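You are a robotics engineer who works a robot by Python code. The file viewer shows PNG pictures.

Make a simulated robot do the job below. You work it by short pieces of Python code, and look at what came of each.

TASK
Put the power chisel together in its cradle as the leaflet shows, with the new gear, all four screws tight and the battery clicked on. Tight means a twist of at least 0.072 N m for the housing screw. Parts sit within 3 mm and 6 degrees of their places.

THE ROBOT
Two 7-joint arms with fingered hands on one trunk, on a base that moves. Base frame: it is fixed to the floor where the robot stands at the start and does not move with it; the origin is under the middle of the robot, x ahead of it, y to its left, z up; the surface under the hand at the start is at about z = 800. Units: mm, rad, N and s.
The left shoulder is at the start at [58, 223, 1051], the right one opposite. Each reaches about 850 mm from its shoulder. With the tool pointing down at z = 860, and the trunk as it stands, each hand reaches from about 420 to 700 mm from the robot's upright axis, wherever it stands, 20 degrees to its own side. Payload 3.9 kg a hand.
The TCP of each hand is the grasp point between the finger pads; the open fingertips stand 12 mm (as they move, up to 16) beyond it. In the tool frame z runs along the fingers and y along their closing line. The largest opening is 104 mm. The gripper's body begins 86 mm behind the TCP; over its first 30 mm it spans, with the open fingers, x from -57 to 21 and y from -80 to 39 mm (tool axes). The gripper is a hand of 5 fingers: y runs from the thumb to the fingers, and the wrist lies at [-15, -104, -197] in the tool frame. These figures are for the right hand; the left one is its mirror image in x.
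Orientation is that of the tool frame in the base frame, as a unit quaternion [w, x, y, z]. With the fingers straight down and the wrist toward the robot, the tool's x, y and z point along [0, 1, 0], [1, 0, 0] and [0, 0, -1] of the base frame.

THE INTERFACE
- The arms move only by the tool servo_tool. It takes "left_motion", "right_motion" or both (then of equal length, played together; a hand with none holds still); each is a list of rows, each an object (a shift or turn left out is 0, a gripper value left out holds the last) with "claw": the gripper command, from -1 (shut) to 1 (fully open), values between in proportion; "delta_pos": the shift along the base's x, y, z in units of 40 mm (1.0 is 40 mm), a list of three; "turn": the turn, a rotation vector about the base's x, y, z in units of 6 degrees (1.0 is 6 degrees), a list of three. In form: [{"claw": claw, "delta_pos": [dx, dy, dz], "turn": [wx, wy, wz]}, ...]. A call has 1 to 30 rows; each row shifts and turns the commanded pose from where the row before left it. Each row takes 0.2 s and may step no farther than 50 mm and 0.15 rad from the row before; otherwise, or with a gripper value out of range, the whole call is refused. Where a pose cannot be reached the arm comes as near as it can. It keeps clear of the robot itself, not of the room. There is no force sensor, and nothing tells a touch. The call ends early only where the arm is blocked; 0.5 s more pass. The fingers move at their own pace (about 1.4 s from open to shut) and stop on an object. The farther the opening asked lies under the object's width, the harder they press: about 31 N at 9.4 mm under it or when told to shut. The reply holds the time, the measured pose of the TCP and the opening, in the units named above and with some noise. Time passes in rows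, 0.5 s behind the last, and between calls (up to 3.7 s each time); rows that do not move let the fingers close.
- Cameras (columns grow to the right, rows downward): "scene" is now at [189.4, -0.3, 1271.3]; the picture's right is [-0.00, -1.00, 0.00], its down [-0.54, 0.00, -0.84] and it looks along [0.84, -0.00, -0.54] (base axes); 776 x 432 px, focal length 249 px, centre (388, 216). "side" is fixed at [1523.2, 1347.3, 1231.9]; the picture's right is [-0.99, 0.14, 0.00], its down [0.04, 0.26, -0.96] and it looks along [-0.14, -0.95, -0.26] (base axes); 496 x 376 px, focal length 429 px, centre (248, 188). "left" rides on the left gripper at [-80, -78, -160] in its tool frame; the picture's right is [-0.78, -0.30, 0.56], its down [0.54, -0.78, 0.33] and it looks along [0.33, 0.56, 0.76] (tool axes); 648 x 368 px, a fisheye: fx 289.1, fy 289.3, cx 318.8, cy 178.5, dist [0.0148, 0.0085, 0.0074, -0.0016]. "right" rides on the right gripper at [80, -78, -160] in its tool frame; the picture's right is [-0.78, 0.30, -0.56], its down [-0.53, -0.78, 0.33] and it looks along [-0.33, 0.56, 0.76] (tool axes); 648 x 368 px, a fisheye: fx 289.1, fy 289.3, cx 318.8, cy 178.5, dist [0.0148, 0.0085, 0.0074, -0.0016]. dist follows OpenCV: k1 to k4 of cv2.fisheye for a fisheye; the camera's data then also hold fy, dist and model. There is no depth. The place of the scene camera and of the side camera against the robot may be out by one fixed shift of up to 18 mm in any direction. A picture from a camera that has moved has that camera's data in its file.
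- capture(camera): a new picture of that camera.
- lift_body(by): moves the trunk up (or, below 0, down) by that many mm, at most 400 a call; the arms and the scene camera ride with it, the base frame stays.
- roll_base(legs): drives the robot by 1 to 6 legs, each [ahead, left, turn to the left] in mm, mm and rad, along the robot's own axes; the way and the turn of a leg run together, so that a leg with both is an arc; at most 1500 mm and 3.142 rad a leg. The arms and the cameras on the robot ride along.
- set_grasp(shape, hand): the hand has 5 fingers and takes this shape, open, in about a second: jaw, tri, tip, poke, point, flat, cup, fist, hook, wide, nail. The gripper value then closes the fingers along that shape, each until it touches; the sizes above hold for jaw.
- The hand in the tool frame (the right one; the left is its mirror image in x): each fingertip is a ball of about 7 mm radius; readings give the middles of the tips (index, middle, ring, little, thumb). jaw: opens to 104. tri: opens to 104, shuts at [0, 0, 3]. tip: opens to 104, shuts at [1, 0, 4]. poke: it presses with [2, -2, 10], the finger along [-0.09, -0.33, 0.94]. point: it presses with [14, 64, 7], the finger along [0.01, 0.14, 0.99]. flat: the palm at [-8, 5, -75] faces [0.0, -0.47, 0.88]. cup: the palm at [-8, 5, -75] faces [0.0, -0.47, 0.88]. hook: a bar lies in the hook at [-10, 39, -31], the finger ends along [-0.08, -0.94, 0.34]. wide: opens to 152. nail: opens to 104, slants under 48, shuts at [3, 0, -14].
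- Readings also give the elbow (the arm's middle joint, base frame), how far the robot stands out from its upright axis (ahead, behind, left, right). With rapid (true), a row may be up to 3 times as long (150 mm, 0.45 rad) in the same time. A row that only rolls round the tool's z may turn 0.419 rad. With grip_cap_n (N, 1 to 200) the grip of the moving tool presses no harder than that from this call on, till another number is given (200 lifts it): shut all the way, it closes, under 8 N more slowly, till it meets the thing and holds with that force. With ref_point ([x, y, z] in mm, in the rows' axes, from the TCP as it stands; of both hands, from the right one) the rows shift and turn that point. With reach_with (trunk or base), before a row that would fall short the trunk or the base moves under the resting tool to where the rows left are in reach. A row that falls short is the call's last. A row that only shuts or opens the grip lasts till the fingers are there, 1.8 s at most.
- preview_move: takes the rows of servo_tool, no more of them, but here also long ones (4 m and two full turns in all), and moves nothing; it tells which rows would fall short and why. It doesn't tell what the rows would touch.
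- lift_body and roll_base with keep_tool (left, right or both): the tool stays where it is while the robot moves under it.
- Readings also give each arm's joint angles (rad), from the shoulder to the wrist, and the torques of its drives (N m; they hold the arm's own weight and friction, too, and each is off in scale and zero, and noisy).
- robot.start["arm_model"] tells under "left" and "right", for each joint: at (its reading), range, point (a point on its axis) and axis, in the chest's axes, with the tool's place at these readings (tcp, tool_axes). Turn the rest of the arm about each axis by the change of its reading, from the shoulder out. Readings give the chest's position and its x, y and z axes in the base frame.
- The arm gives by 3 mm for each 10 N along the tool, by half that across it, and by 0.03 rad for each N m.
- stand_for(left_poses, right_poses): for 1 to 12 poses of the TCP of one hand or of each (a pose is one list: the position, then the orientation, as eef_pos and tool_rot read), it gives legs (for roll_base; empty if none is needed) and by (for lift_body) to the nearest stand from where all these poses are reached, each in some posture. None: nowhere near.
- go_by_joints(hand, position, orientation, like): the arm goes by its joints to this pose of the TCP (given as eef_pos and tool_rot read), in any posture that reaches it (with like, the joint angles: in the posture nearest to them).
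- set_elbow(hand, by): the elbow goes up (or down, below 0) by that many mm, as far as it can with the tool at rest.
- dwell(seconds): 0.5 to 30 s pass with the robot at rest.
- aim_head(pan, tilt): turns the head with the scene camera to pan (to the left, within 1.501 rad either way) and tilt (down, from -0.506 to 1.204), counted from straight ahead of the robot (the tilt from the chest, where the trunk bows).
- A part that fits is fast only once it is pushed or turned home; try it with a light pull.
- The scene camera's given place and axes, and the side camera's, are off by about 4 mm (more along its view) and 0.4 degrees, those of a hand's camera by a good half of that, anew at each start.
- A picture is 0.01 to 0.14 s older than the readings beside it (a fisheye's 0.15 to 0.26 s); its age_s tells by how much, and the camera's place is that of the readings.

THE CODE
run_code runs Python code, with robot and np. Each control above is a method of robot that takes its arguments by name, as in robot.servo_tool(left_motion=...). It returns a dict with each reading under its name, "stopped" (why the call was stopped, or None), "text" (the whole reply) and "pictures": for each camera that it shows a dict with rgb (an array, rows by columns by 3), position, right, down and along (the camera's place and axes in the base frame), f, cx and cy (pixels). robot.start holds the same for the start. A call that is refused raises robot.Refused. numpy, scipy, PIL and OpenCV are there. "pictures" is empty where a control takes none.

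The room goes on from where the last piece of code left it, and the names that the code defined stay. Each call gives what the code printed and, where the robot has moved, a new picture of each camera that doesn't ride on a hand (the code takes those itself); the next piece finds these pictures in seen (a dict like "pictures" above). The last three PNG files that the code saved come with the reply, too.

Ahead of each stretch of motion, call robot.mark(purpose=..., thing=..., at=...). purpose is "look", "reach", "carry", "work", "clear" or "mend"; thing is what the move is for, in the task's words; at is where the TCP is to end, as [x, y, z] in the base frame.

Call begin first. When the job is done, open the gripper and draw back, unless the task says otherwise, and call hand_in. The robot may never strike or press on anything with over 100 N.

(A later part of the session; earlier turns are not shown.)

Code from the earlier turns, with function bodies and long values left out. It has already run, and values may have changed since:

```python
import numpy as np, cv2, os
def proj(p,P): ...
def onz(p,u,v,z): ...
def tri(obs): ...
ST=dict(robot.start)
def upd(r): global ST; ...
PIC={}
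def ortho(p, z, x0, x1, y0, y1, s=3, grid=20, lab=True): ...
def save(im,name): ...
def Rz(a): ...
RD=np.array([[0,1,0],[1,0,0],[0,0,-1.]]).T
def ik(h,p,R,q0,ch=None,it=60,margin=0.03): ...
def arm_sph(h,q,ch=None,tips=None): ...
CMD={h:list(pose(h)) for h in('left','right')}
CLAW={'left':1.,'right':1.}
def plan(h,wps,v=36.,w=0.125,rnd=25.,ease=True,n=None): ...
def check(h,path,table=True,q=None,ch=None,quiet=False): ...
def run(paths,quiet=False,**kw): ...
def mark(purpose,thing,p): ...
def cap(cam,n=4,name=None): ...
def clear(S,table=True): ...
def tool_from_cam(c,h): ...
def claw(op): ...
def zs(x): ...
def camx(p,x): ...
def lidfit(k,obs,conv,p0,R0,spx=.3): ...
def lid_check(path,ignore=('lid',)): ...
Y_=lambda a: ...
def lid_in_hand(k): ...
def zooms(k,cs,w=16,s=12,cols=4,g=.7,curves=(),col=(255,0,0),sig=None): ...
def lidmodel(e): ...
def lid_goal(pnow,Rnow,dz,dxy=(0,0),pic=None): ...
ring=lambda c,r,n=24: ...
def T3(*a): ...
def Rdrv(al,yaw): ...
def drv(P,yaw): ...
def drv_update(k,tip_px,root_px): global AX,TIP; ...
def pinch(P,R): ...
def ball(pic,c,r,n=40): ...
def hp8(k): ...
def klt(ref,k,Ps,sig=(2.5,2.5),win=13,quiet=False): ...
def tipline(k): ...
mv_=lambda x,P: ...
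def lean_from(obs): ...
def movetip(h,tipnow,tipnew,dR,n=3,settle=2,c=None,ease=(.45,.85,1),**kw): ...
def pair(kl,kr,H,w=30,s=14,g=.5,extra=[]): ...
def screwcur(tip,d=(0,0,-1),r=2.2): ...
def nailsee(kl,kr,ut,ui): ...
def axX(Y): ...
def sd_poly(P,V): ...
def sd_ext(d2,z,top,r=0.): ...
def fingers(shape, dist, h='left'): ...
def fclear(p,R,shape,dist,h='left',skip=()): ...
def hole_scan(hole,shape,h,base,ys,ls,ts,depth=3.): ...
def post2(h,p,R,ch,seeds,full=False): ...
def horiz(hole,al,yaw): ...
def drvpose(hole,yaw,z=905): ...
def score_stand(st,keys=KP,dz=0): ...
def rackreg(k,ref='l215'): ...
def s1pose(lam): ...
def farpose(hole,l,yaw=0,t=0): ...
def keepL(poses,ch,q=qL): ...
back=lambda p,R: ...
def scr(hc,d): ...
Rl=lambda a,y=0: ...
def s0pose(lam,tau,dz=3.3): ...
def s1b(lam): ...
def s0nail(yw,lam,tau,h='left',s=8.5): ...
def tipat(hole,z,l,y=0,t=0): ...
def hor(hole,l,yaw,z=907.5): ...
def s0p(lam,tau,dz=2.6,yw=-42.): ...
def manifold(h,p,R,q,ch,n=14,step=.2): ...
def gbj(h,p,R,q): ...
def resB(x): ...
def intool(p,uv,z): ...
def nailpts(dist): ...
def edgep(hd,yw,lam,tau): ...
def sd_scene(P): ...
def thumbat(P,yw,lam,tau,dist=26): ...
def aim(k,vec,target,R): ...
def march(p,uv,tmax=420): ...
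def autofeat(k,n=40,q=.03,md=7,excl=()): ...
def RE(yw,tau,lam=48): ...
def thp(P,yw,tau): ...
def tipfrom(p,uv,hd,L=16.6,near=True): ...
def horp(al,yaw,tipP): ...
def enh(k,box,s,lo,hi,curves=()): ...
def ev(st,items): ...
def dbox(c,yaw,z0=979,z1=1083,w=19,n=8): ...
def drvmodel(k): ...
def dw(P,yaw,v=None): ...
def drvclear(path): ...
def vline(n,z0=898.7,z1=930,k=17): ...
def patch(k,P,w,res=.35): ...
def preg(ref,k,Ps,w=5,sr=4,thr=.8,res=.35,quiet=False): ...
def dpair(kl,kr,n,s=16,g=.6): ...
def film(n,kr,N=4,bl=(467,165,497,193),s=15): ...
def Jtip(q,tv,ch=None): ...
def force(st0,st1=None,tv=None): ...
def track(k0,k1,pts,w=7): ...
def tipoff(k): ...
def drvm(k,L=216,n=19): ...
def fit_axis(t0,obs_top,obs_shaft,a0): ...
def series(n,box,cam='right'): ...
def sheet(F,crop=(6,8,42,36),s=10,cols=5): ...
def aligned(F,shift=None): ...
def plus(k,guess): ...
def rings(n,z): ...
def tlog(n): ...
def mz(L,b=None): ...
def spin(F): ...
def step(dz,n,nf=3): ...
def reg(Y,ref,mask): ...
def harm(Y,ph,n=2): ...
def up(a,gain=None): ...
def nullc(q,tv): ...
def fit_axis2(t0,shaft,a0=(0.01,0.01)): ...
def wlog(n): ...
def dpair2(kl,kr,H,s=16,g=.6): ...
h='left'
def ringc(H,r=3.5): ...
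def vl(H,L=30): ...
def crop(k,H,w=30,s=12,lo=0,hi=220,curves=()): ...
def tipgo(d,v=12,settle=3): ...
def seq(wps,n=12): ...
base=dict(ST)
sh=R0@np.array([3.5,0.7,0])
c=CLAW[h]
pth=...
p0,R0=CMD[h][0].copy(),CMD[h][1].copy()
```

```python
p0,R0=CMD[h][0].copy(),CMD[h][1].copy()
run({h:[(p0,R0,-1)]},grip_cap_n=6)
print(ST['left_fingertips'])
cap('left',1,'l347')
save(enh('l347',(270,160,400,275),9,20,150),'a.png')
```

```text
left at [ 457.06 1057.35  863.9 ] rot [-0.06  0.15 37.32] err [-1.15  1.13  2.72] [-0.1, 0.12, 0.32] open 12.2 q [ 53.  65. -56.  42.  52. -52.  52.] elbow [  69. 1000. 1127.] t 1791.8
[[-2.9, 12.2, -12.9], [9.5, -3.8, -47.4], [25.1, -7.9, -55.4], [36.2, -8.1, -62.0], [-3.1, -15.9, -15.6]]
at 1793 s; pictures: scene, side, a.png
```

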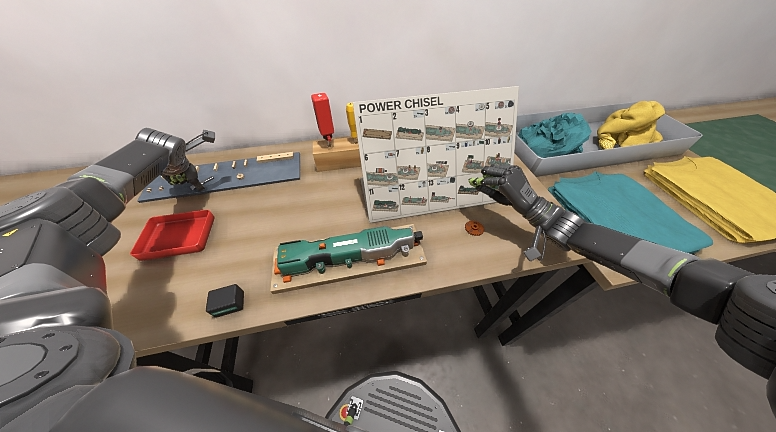

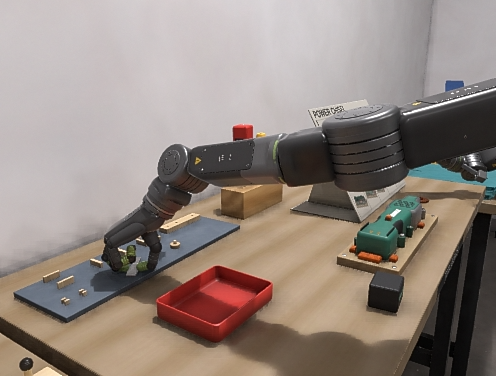

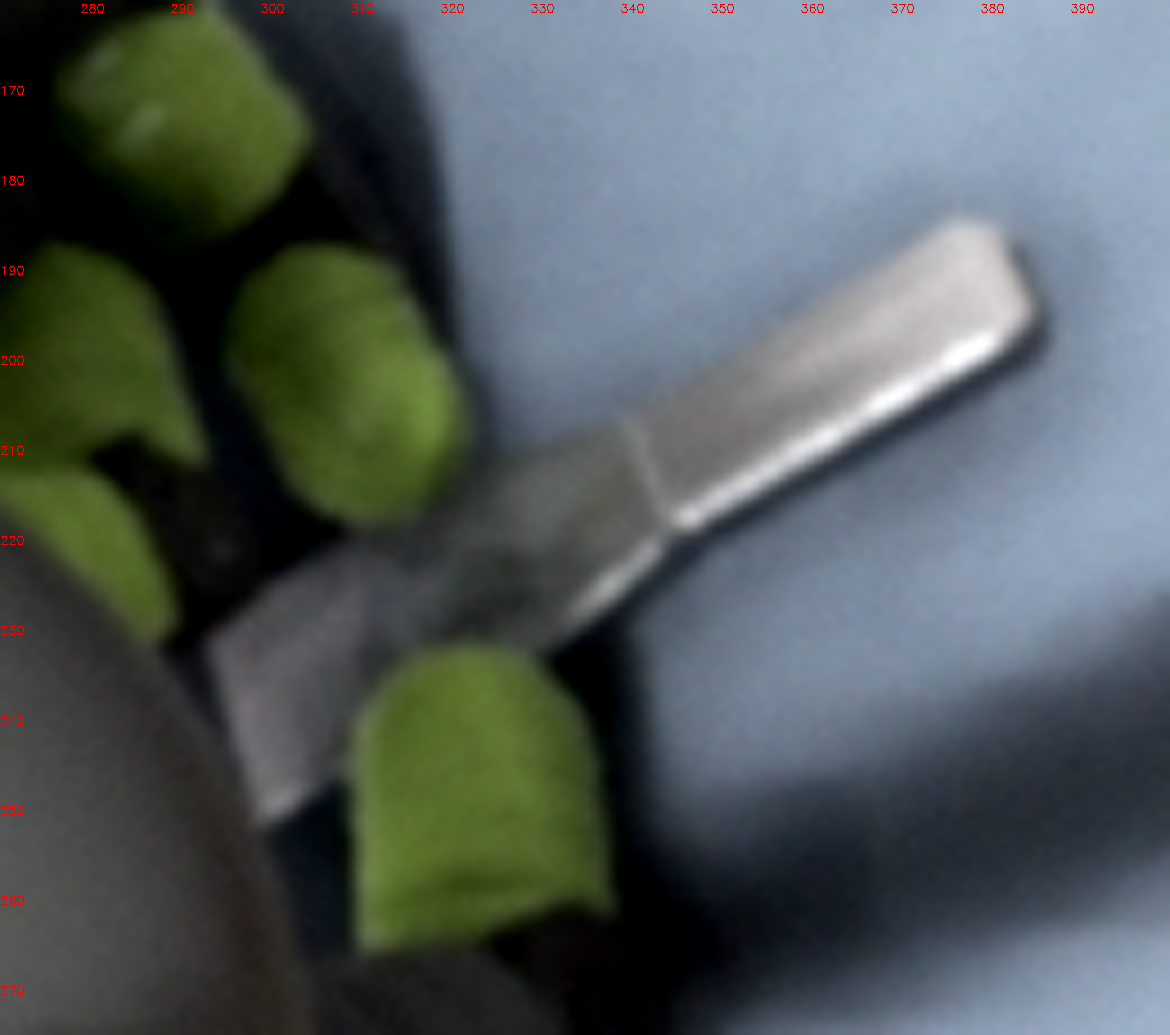

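```python
mark('carry','chisel blade to the socket in the ram',[116,420,900])
p0,R0=CMD[h][0].copy(),CMD[h][1].copy()
run({h:[(p0+[0,0,z],R0,-1) for z in (5,12,20,28)]})
print(ST['left_fingertips'])
cap('left',2,'l348'); cap('side',3,'d46')
save(np.hstack([enh('l348',(270,160,400,275),7,20,150),enh('d46',(110,230,167,287),14,20,230)[:805]if False else cv2.resize(enh('d46',(110,230,167,287),14,20,230),(805,805))]),'a.png')
```

```text
left at [ 458.74 1056.98  889.2 ] rot [-0.01  0.26 37.32] err [0.53 0.77 0.02] [-0.09, 0.24, 0.32] open 11.1 q [ 55.  67. -55.  46.  51. -56.  52.] elbow [  69. 1001. 1138.] t 1794.4
[[-3.6, 12.0, -13.6], [9.3, -2.1, -59.1], [25.9, -5.3, -65.0], [36.1, -5.4, -70.8], [-2.5, -13.5, -14.7]]
at 1797 s; pictures: scene, side, a.png
```

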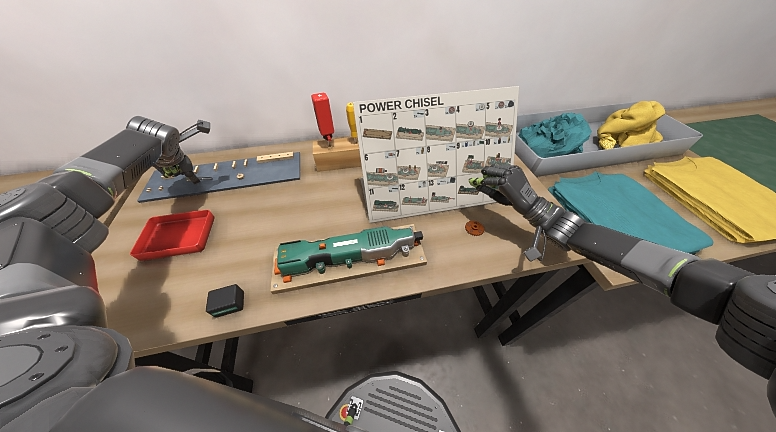

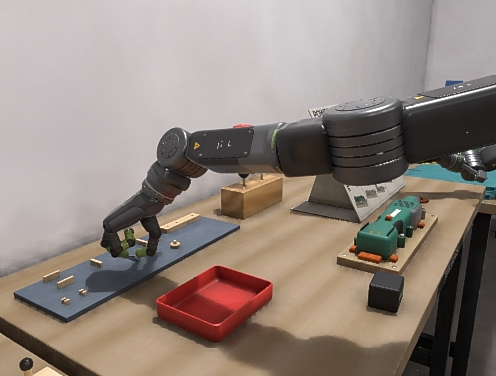

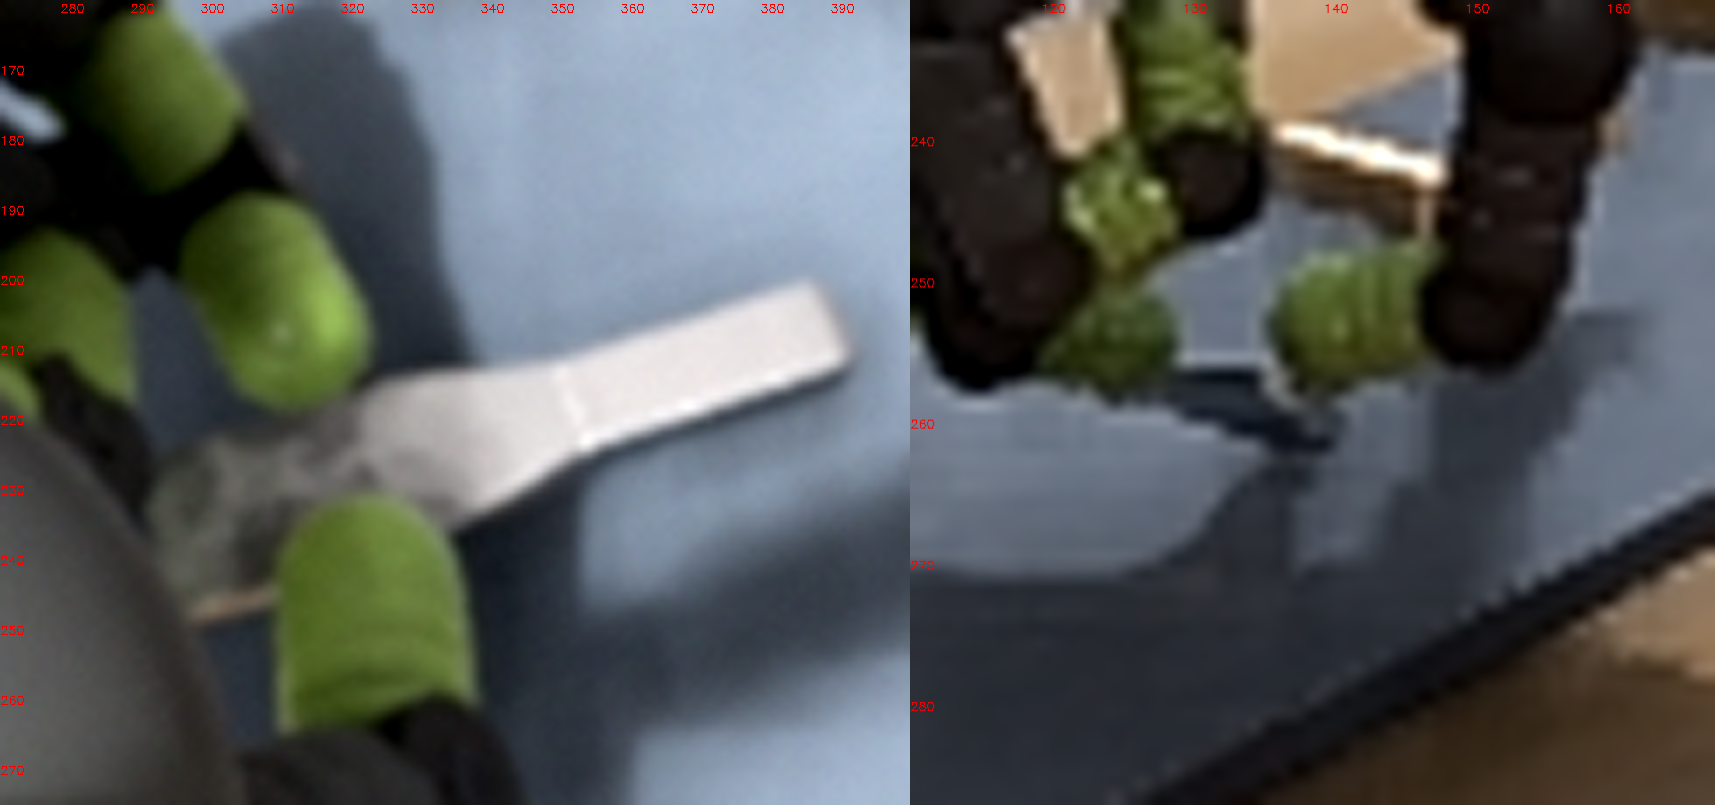

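```python
mark('mend','chisel blade: pinch it again at its middle',p0+R0@np.array([-14,0,0]))
pz=p0+[0,0,2.0]
run({h:[(pz+[0,0,z],R0,-1) for z in (19,12,6,2,0)]+[(pz,R0,claw(26))]})
cap('left',2,'l349')
save(enh('l349',(270,160,400,275),9,20,150),'a.png')
print(force(base,tv=np.array([-2.5,0,-5.]))[0], ST['left_fingertips'])
```

```text
left at [ 458.39 1057.07  864.7 ] rot [ 0.08  0.47 37.32] err [0.18 0.85 1.52] [-0.07, 0.47, 0.32] open 26.6 q [ 53.  65. -55.  42.  51. -52.  52.] elbow [  69.  997. 1125.] t 1800.5
[ 0.2 -0.3 -0.3] [[-2.2, 19.9, -13.4], [9.2, -3.9, -48.2], [25.1, -6.3, -56.5], [36.4, -7.8, -63.6], [-1.8, -21.2, -15.5]]
at 1802 s; pictures: scene, side, a.png
```

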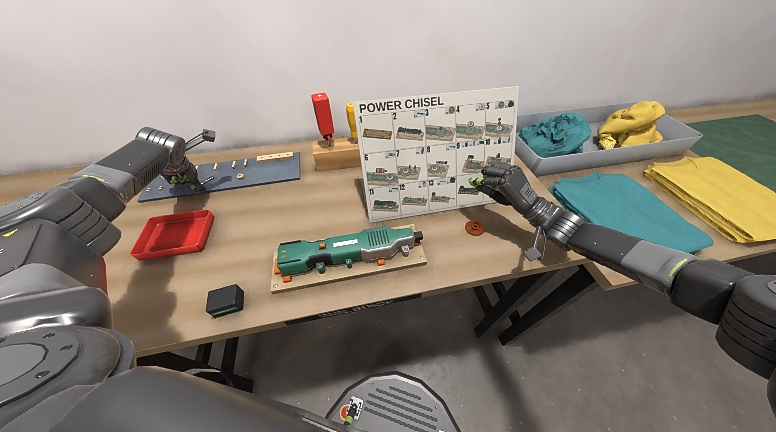

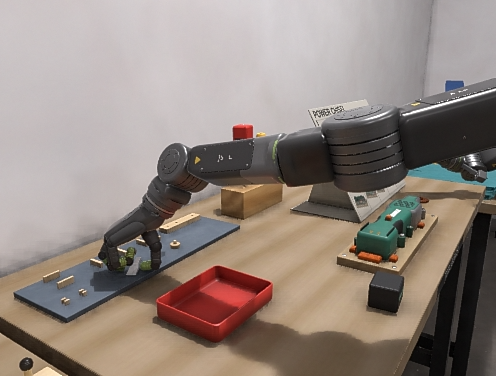

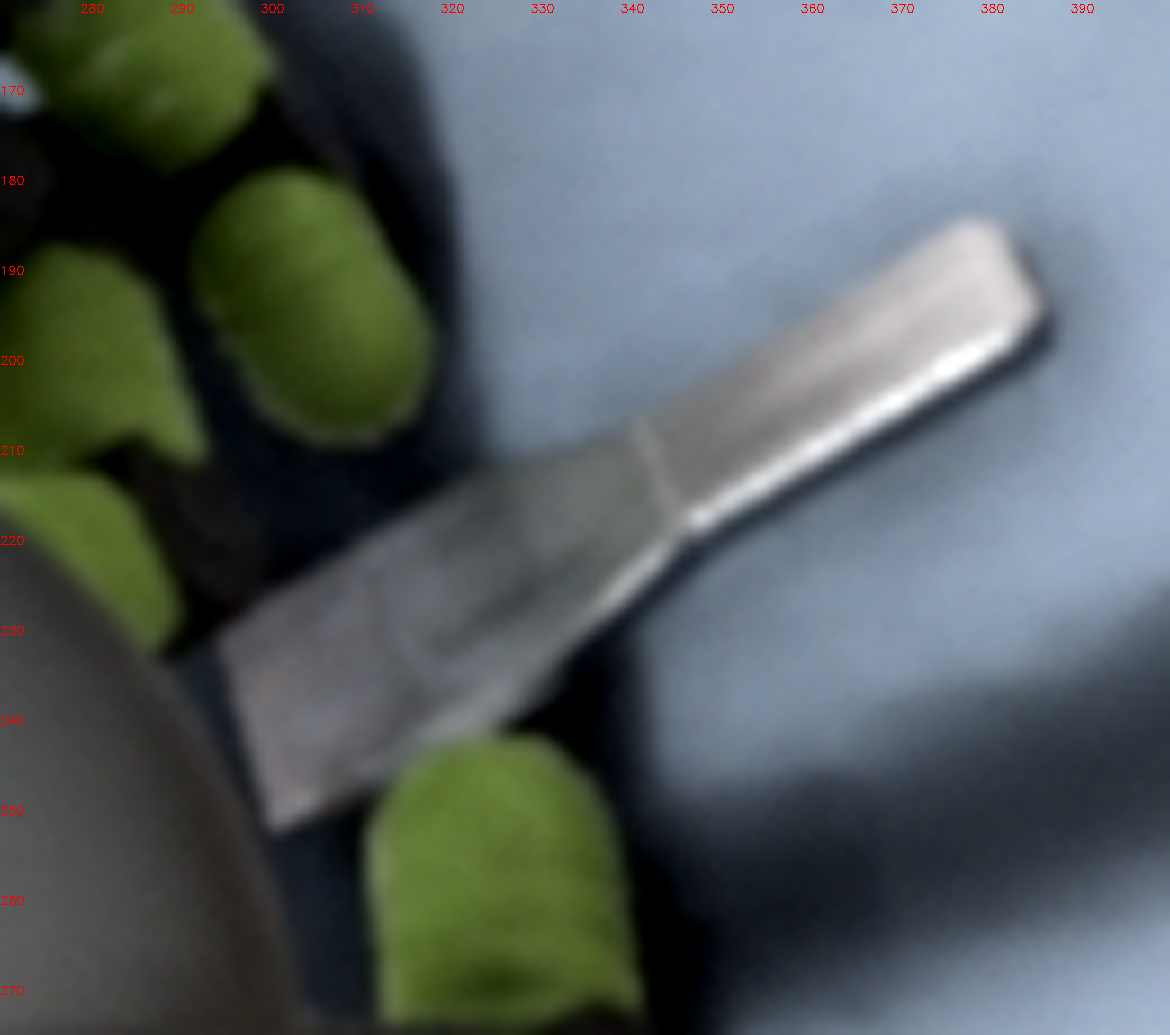

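```python
for nm,uv,z in [('tipfar',(293.7,230.7),-5.5),('tipnear',(300,252.5),-5.5),('sh_far',(321.5,212.8),-7),('root_far',(340.3,206.7),-8.3),('root_near',(345,218),-8.3),('end_far',(379.7,183.3),-8.3),('end_near',(385.7,194),-8.3),('end_bot',(387,197.5),-3.7)]:
    print(nm, np.round(intool(PIC['l349'],uv,z),1))
```

```text
tipfar [18.6  8.7 -5.5]
tipnear [18.7 -8.1 -5.5]
sh_far [-6.9  8.3 -7. ]
root_far [-21.2   4.1  -8.3]
root_near [-21.3  -4.4  -8.3]
end_far [-50.1   3.2  -8.3]
end_near [-50.4  -4.9  -8.3]
end_bot [-49.3  -5.1  -3.7]
at 1802 s; pictures: none, as the robot has not moved
```

```python
p0,R0=CMD[h][0].copy(),CMD[h][1].copy()
sh=R0@np.array([-13.3,0.3,0]); c=CLAW[h]
run({h:[(p0+sh*0.5+[0,0,1.5],R0,c),(p0+sh+[0,0,1],R0,c),(p0+sh+[0,0,-1.8],R0,c),(p0+sh+[0,0,-1.8],R0,c)]},quiet=True)
print(force(base,tv=np.array([-2.5,0,-5.]))[0])
p1=CMD[h][0].copy()
run({h:[(p1,R0,-1)]},grip_cap_n=7.5)
run({h:[(p1+[0,0,z],R0,-1) for z in (5,11,17)]},grip_cap_n=12)
print(ST['left_fingertips'])
cap('left',2,'l350'); cap('side',3,'d47')
save(np.hstack([enh('l350',(260,160,390,275),7,20,150),cv2.resize(enh('d47',(110,230,167,287),14,20,230),(805,805))]),'a.png')
```

```text
[0.6 0.4 2.3]
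left at [ 465.23 1046.81  864.8 ] rot [-0.17  0.2  37.48] err [-1.22  1.04  3.42] [-0.22, 0.14, 0.48] open 8.6 q [ 55.  63. -55.  39.  50. -52.  51.] elbow [  76.  982. 1124.] t 1806.8
left at [ 465.3  1046.73  878.  ] rot [-0.12  0.31 37.48] err [-1.15  0.96 -0.38] [-0.21, 0.25, 0.48] open 7.3 q [ 55.  64. -54.  42.  50. -55.  51.] elbow [  74.  993. 1130.] t 1808.2
[[-2.4, 9.6, -14.1], [8.8, -2.4, -58.0], [25.4, -4.7, -65.4], [36.5, -5.4, -70.2], [-3.1, -14.5, -15.8]]
at 1811 s; pictures: scene, side, a.png
```

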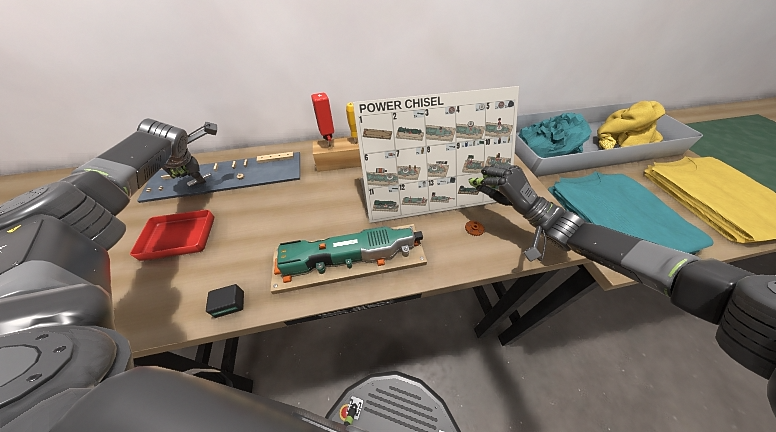

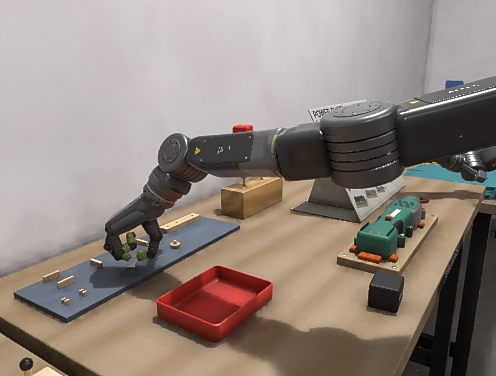

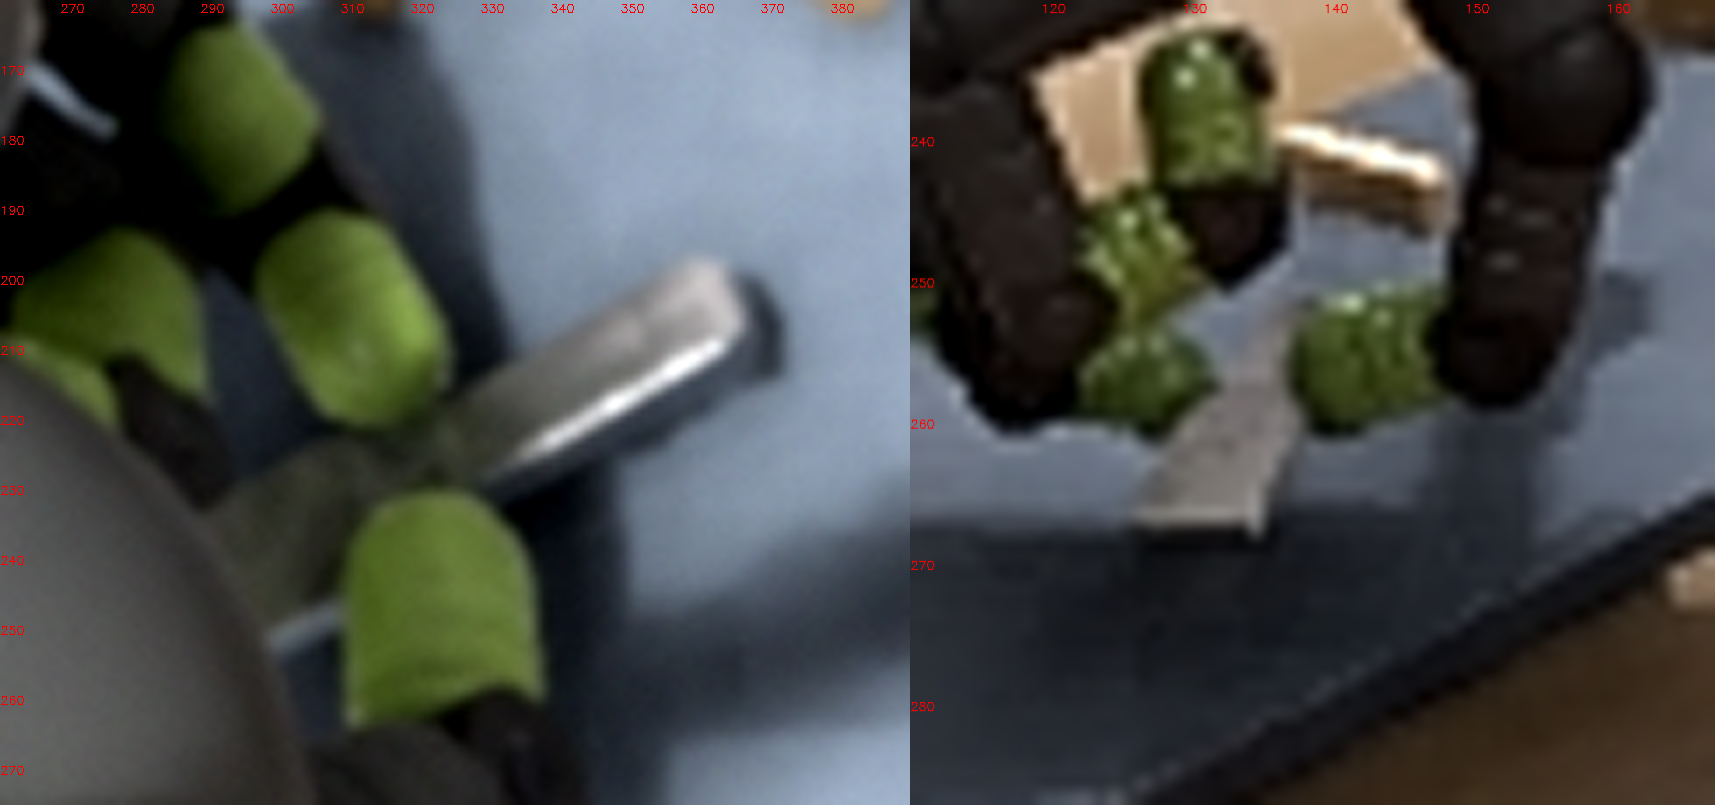

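```python
cap('left',2,'l351'); cap('side',3,'d48')
save(np.hstack([enh('l350',(320,185,380,235),12,20,150),enh('l351',(320,185,380,235),12,20,150)]),'a.png')
save(np.hstack([enh('d47',(115,240,155,275),18,20,230),enh('d48',(115,240,155,275),18,20,230)]),'b.png')
```

```text
at 1815 s; pictures: a.png, b.png
```

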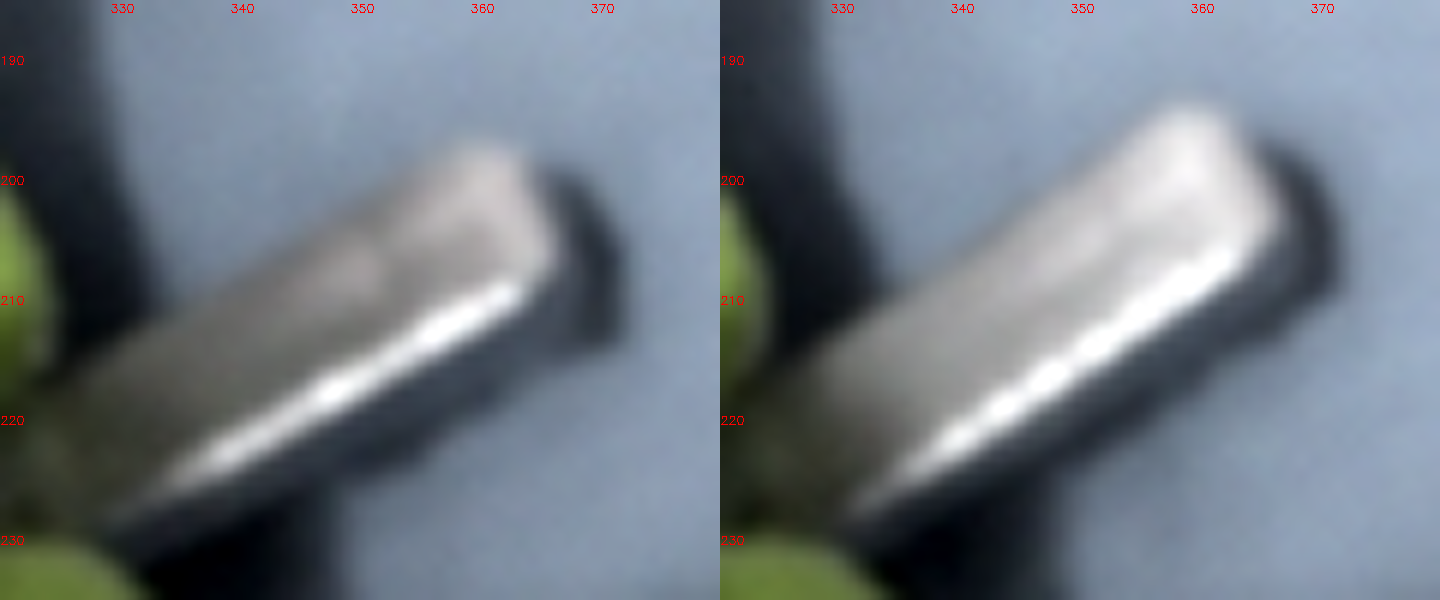

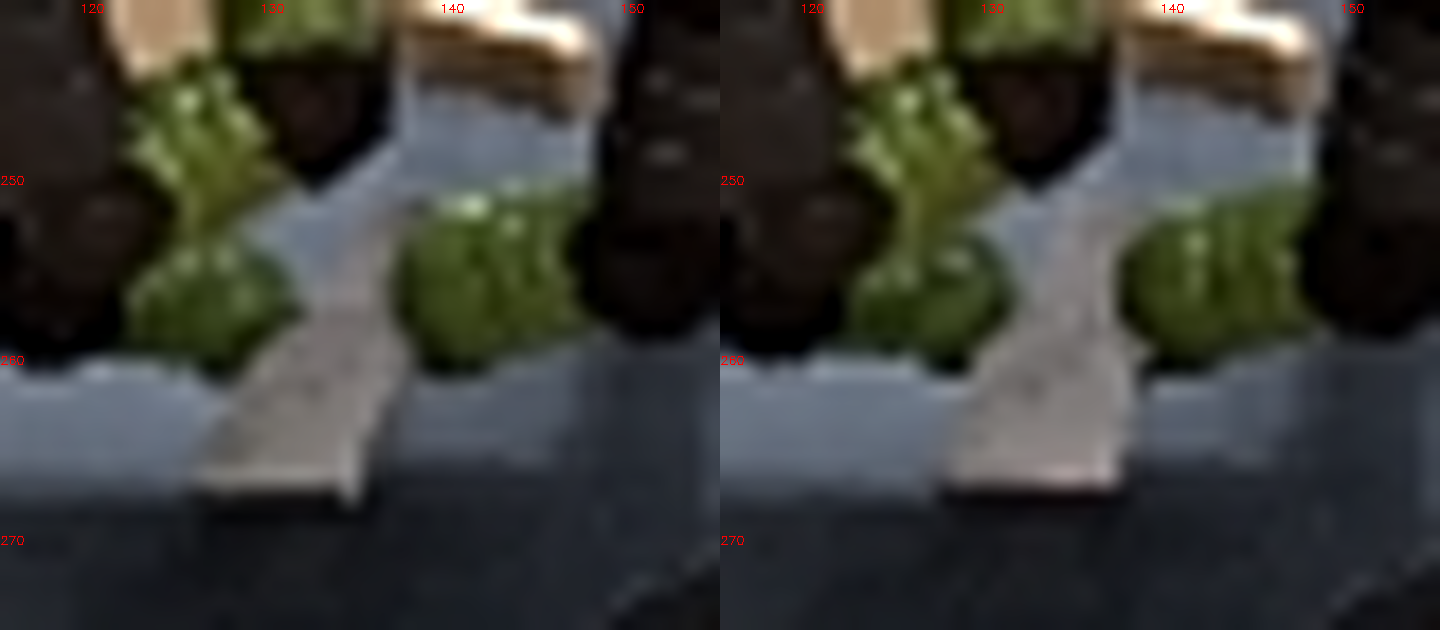

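```python
cap('left',1,'l352'); cap('side',2,'d49'); cap('left',1,'l353'); cap('side',2,'d50')
save(np.hstack([enh('l352',(290,180,380,260),8,20,150),enh('l353',(290,180,380,260),8,20,150)]),'a.png')
save(np.hstack([enh('d49',(115,240,155,275),18,20,230),enh('d50',(115,240,155,275),18,20,230)]),'b.png')
```

```text
at 1820 s; pictures: a.png, b.png
```

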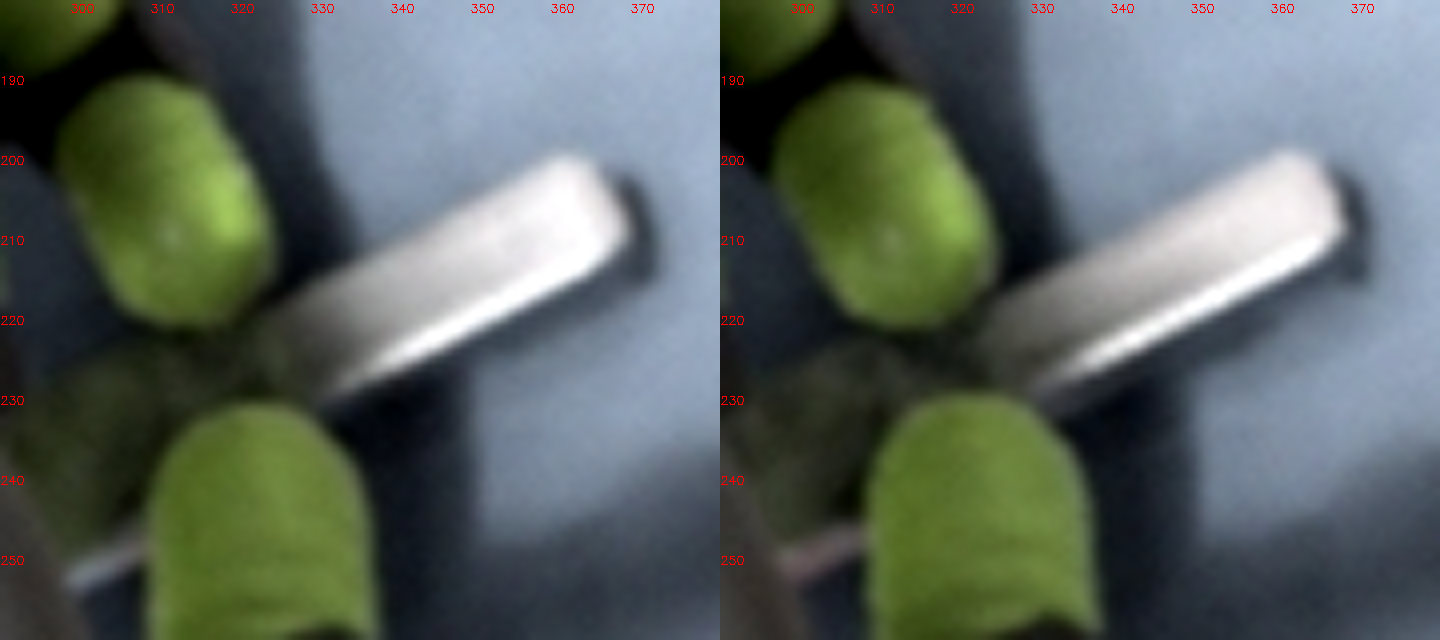

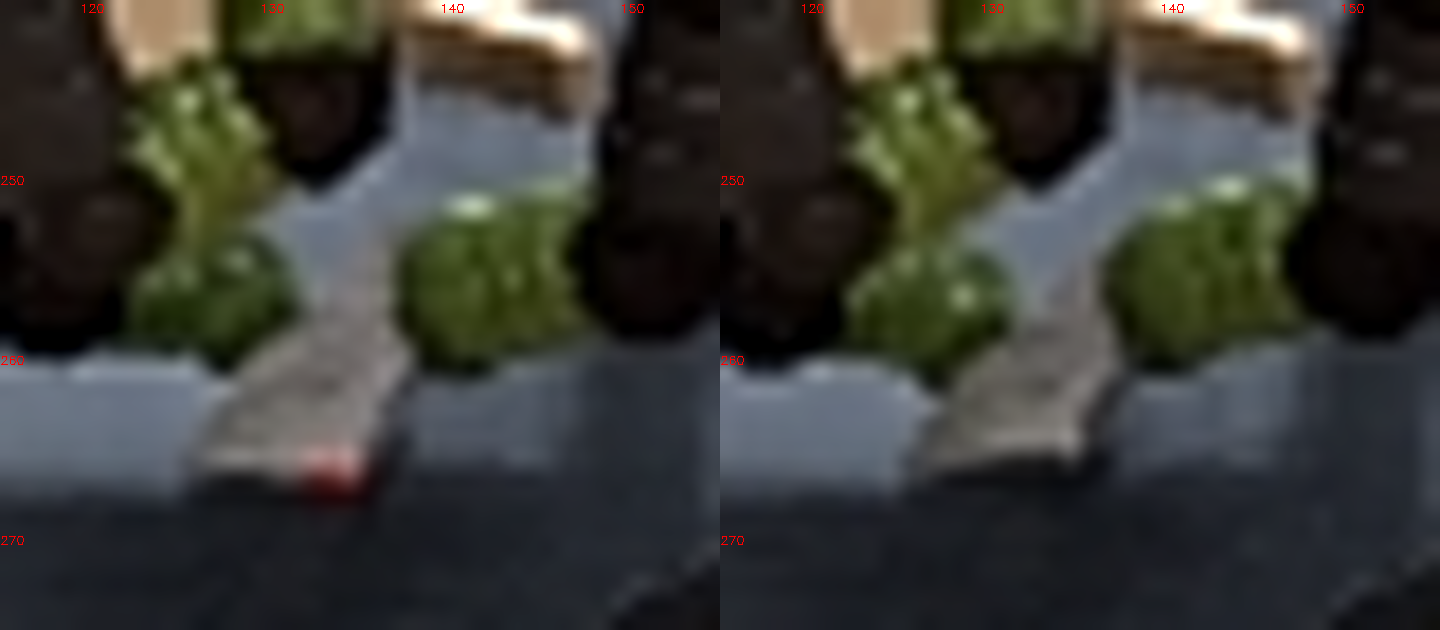

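```python
pic=PIC['l353']
Ys=np.arange(940,1030,10.); Xs=np.arange(405,445,0.25); ed=[]
for y in Ys:
    uv=proj(pic,np.c_[Xs,np.full_like(Xs,y),np.full_like(Xs,868.)])
    im=pic['rgb'].astype(np.float32)
    col=cv2.remap(im,uv[:,0].astype(np.float32)[None],uv[:,1].astype(np.float32)[None],cv2.INTER_LINEAR)[0]
    s=(col[:,2]-col[:,0])/(col.sum(1)+1)
    th=(np.median(s[:20])+np.median(s[-20:]))/2
    ed.append(Xs[np.argmax(s>th)])
print(list(zip(Ys,ed)))
pt,Rt=tool_from_cam(pic,'left'); print(pt,CMD[h][0])
qq=np.array(ST['left_joint angles'])
for yaw in (37,55,72,90):
    qq,e1,e2=ik(h,np.array([432,1030,866.]),Rz(yaw)@RD,qq); print(yaw,np.degrees(qq).round(),round(e1,1),clear(arm_sph(h,qq)))
save(ortho(pic,868,380,540,940,1100,s=5),'a.png')
```

```text
[(np.float64(940.0), np.float64(430.5)), (np.float64(950.0), np.float64(430.25)), (np.float64(960.0), np.float64(430.0)), (np.float64(970.0), np.float64(429.75)), (np.float64(980.0), np.float64(429.75)), (np.float64(990.0), np.float64(429.5)), (np.float64(1000.0), np.float64(429.25)), (np.float64(1010.0), np.float64(428.75)), (np.float64(1020.0), np.float64(428.75))]
[ 465.78 1047.04  878.64] [ 466.45 1045.77  878.38]
37 [ 47.  71. -55.  58.  49. -56.  64.] 0.0 {'leaf': (341.0, 25), 'wall': (174.0, 3), 'block': (235.0, 25), 'tools': (244.0, 25), 'bin': (926.0, 25), 'cradle': (232.0, 28), 'bat': (188.0, 32), 'red': (57.0, 18), 'works': (234.0, 29), 'btn': (313.0, 36), 'table': (12.0, 0)}
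55 [ 51.  65. -55.  53.  42. -68.  79.] 0.0 {'leaf': (338.0, 24), 'wall': (174.0, 25), 'block': (230.0, 25), 'tools': (237.0, 25), 'bin': (926.0, 25), 'cradle': (218.0, 29), 'bat': (171.0, 34), 'red': (63.0, 18), 'works': (217.0, 30), 'btn': (294.0, 36), 'table': (12.0, 0)}
72 [ 57.  58. -55.  43.  37. -77.  88.] 0.0 {'leaf': (322.0, 24), 'wall': (143.0, 25), 'block': (239.0, 25), 'tools': (243.0, 24), 'bin': (920.0, 24), 'cradle': (205.0, 31), 'bat': (159.0, 33), 'red': (61.0, 12), 'works': (200.0, 31), 'btn': (265.0, 35), 'table': (12.0, 0)}
90 [ 68.  46. -56.  16.  31. -80.  94.] 0.0 {'leaf': (303.0, 29), 'wall': (114.0, 25), 'block': (227.0, 24), 'tools': (224.0, 24), 'bin': (909.0, 29), 'cradle': (187.0, 34), 'bat': (167.0, 33), 'red': (60.0, 15), 'works': (167.0, 34), 'btn': (222.0, 33), 'table': (12.0, 0)}
at 1820 s; pictures: a.png
```

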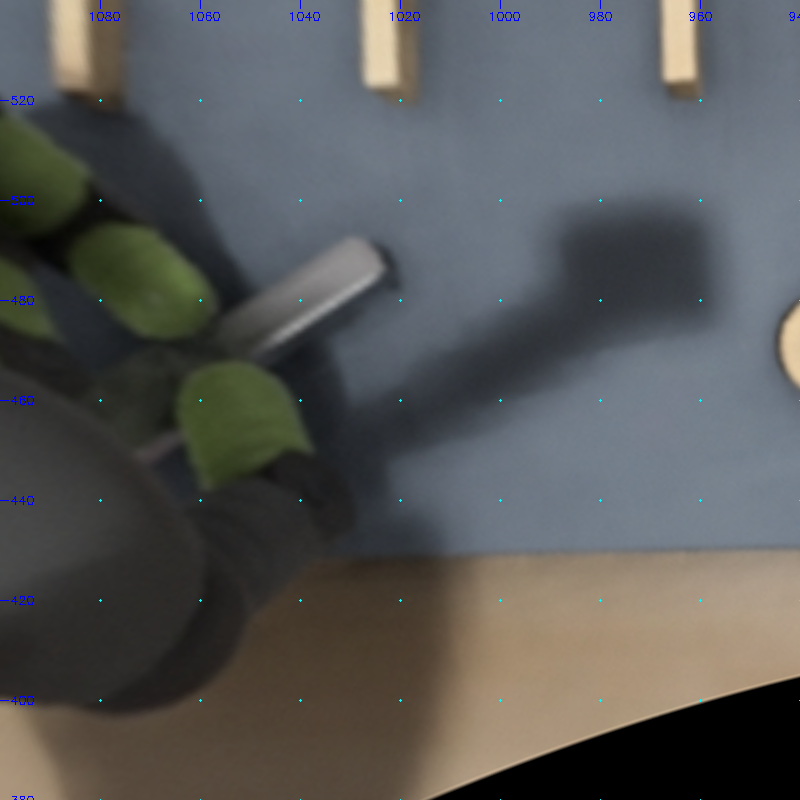

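```python
R9_=Rz(89)@RD
NMv=np.array([-2.8,-2.0,0])
tgt=np.array([429.5+6.8,990,0])
offL=pt-CMD[h][0]
Pset=tgt-R9_@NMv-offL; Pset[2]=p1[2]+2.2
qq=np.array(ST['left_joint angles'])
pth=plan(h,[(np.r_[Pset[:2],p1[2]+22],R9_,None,14),(Pset+[0,0,7],R9_,None,6),(Pset,R9_,None,4)],v=14,rnd=8)
qq=check(h,pth); print(Pset,len(pth))
if np.degrees(qq[3])>18:
    mark('mend','chisel blade: lay it over the edge of the mat to grip it with the pads',Pset)
    run({h:pth+[pth[-1]]})
    print(force(base,tv=np.array([-2.5,0,-5.]))[0])
    cap('left',1,'l354'); cap('side',2,'d51')
    save(enh('l354',(250,150,410,290),7,20,170),'a.png')
    save(crop('d51',tgt+[0,0,872],w=25,s=14),'b.png')
```

```text
left 13 rows; ik err 0.0 q [ 66.  46. -57.  25.  33. -84.  99.] {'table': (10.0, 0, 12)}
[434.21 990.78 863.58] 13
left at [434.07 990.75 865.2 ] rot [ 0.05  0.12 89.03] err [-0.13 -0.03  1.62] [-0.04, 0.11, 0.03] open 6.9 q [ 66.  47. -58.  26.  34. -85.  99.] elbow [ 119.  895. 1120.] t 1823.8
[ 3.3  3.8 -4.5]
at 1826 s; pictures: scene, side, a.png, b.png
```

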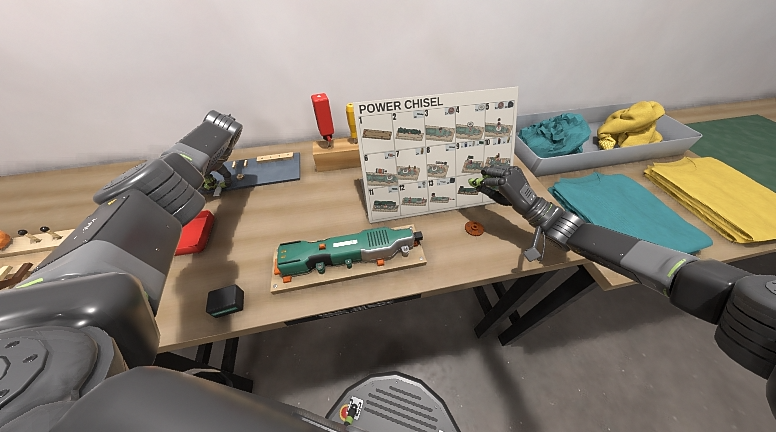

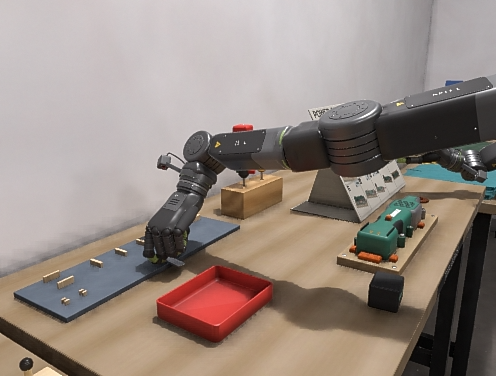

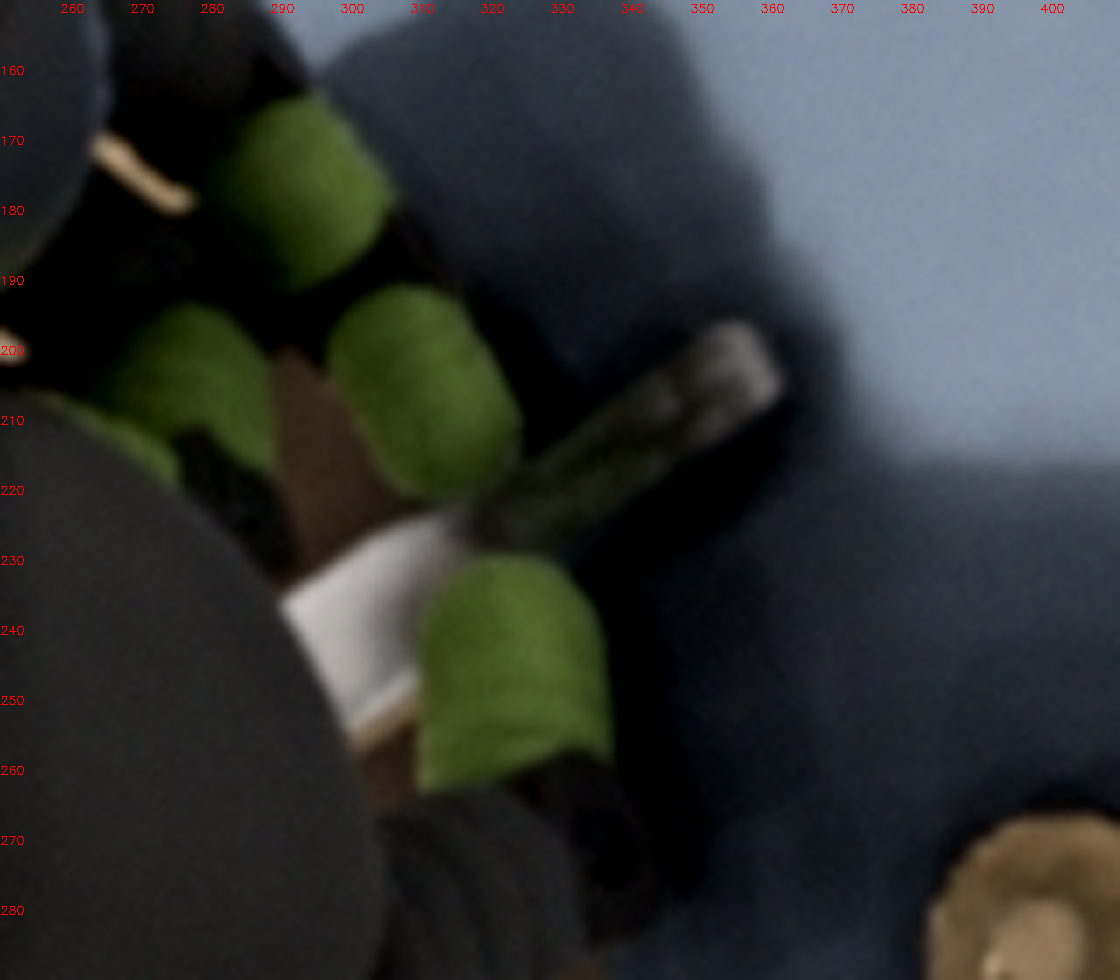

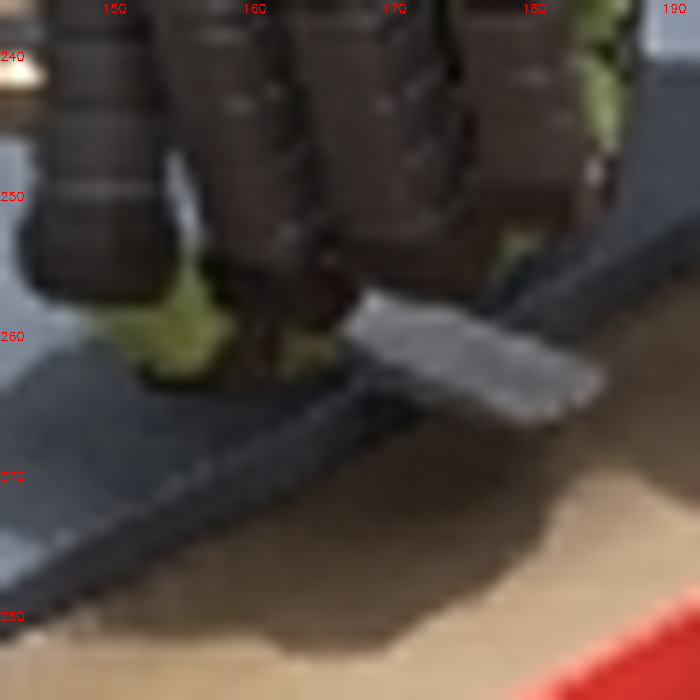

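```python
pt,Rt=tool_from_cam(PIC['l354'],'left'); print(pt)
for nm,uv,z in [('end_far',(356.5,195),-8.3),('end_near',(362,205),-8.3),('edge1',(291.5,200),-3.7),('edge2',(306,222),-3.7),('wide_far',(290,235.5),-6),('wide_far2',(303,226),-6.5),('wide_near',(300,254.5),-6)]:
    print(nm, np.round(intool(PIC['l354'],uv,z),1))
save(enh('l354',(270,180,380,270),11,5,90),'a.png')
print([np.round(onz(PIC['d51'],u,v,874),1) for u,v in [(185.3,262.8),(180.5,266.3)]], [np.round(onz(PIC['d51'],u,v,871.5),1) for u,v in [(185,253),(150,274)]])
```

```text
[435.32 990.6  865.  ]
end_far [-33.9   5.   -8.3]
end_near [-34.5  -2.8  -8.3]
edge1 [14.1 32.6 -3.7]
edge2 [ 8.1 10.5 -3.7]
wide_far [22.3  6.7 -6. ]
wide_far2 [ 9.7  7.5 -6.5]
wide_near [18.8 -9.6 -6. ]
[array([400.9, 980. , 874. ]), array([398.5, 995.6, 874. ])] [array([434.1, 944. , 871.5]), array([ 426.3, 1043.7,  871.5])]
at 1826 s; pictures: a.png
```

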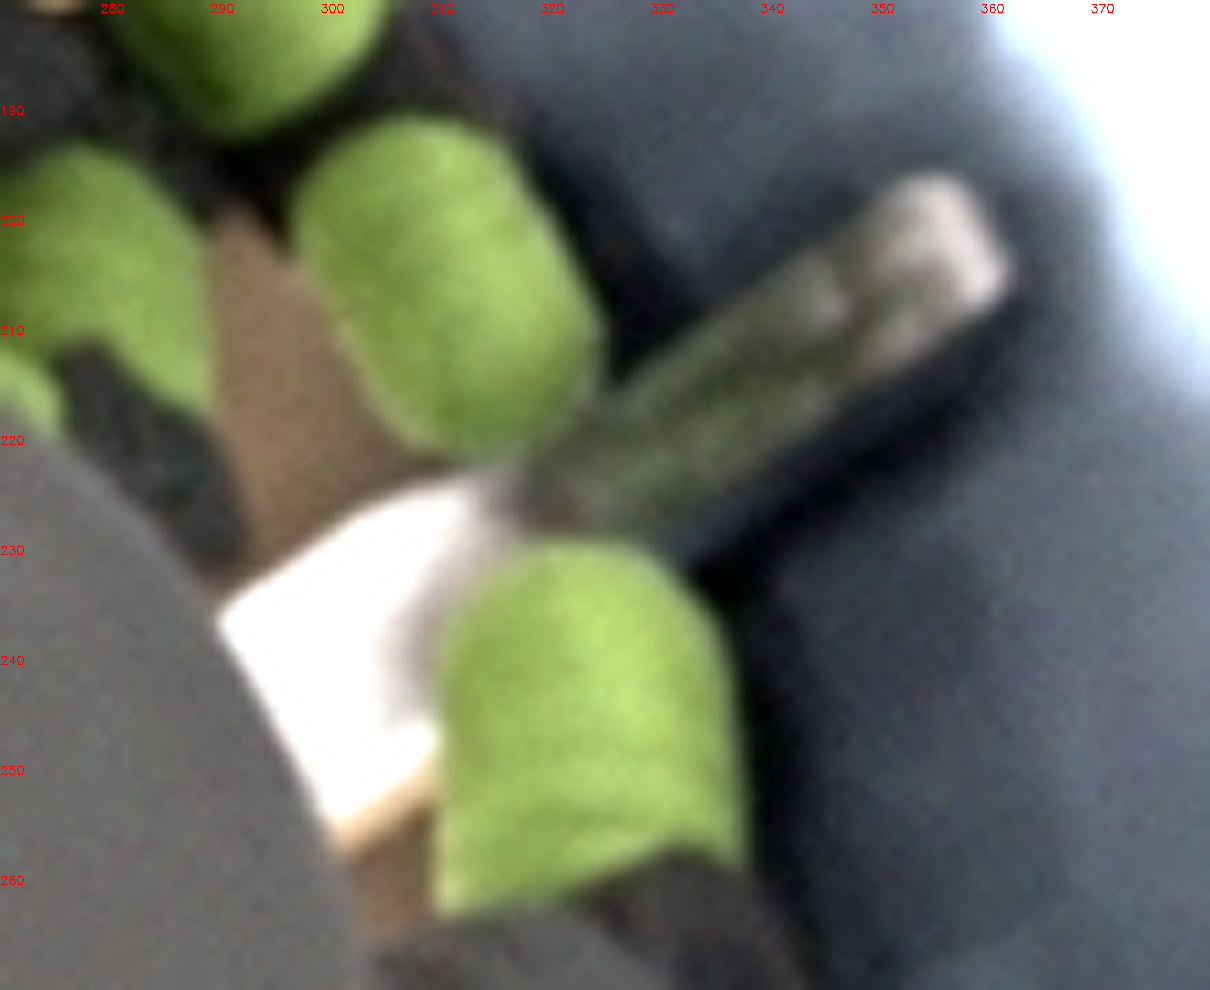

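```python
p0,R0=CMD[h][0].copy(),CMD[h][1].copy()
run({h:[(p0+[0,0,-0.8],R0,-1),(p0+[0,0,-0.8],R0,claw(30))]},quiet=True,grip_cap_n=40)
c=CLAW[h]
pth=plan(h,[(p0+[-1,0,18],R0,c,10),(np.array([413.5,989.5,905]),R0,c,14)],v=14,rnd=8)
run({h:pth})
upd(robot.set_grasp(shape='tri',hand='left')); CLAW[h]=1.0
print(ST['left_fingertips'])
cap('left',3,'l355'); cap('side',3,'d52')
save(enh('l355',(270,150,430,290),7,10,150),'a.png')
save(crop('d52',tgt+[0,0,872],w=25,s=14),'b.png')
```

```text
left at [412.88 988.85 904.  ] rot [ 0.05  0.12 89.03] err [-0.62 -0.65 -1.  ] [-0.04, 0.11, 0.03] open 29.5 q [ 63.  56. -58.  47.  38. -95. 104.] elbow [ 101.  948. 1136.] t 1831.3
[[-7.4, 58.0, 3.2], [9.9, 55.8, 4.6], [25.0, -6.9, -56.4], [36.2, -7.2, -61.9], [-1.0, -57.4, 1.8]]
at 1836 s; pictures: scene, side, a.png, b.png
```

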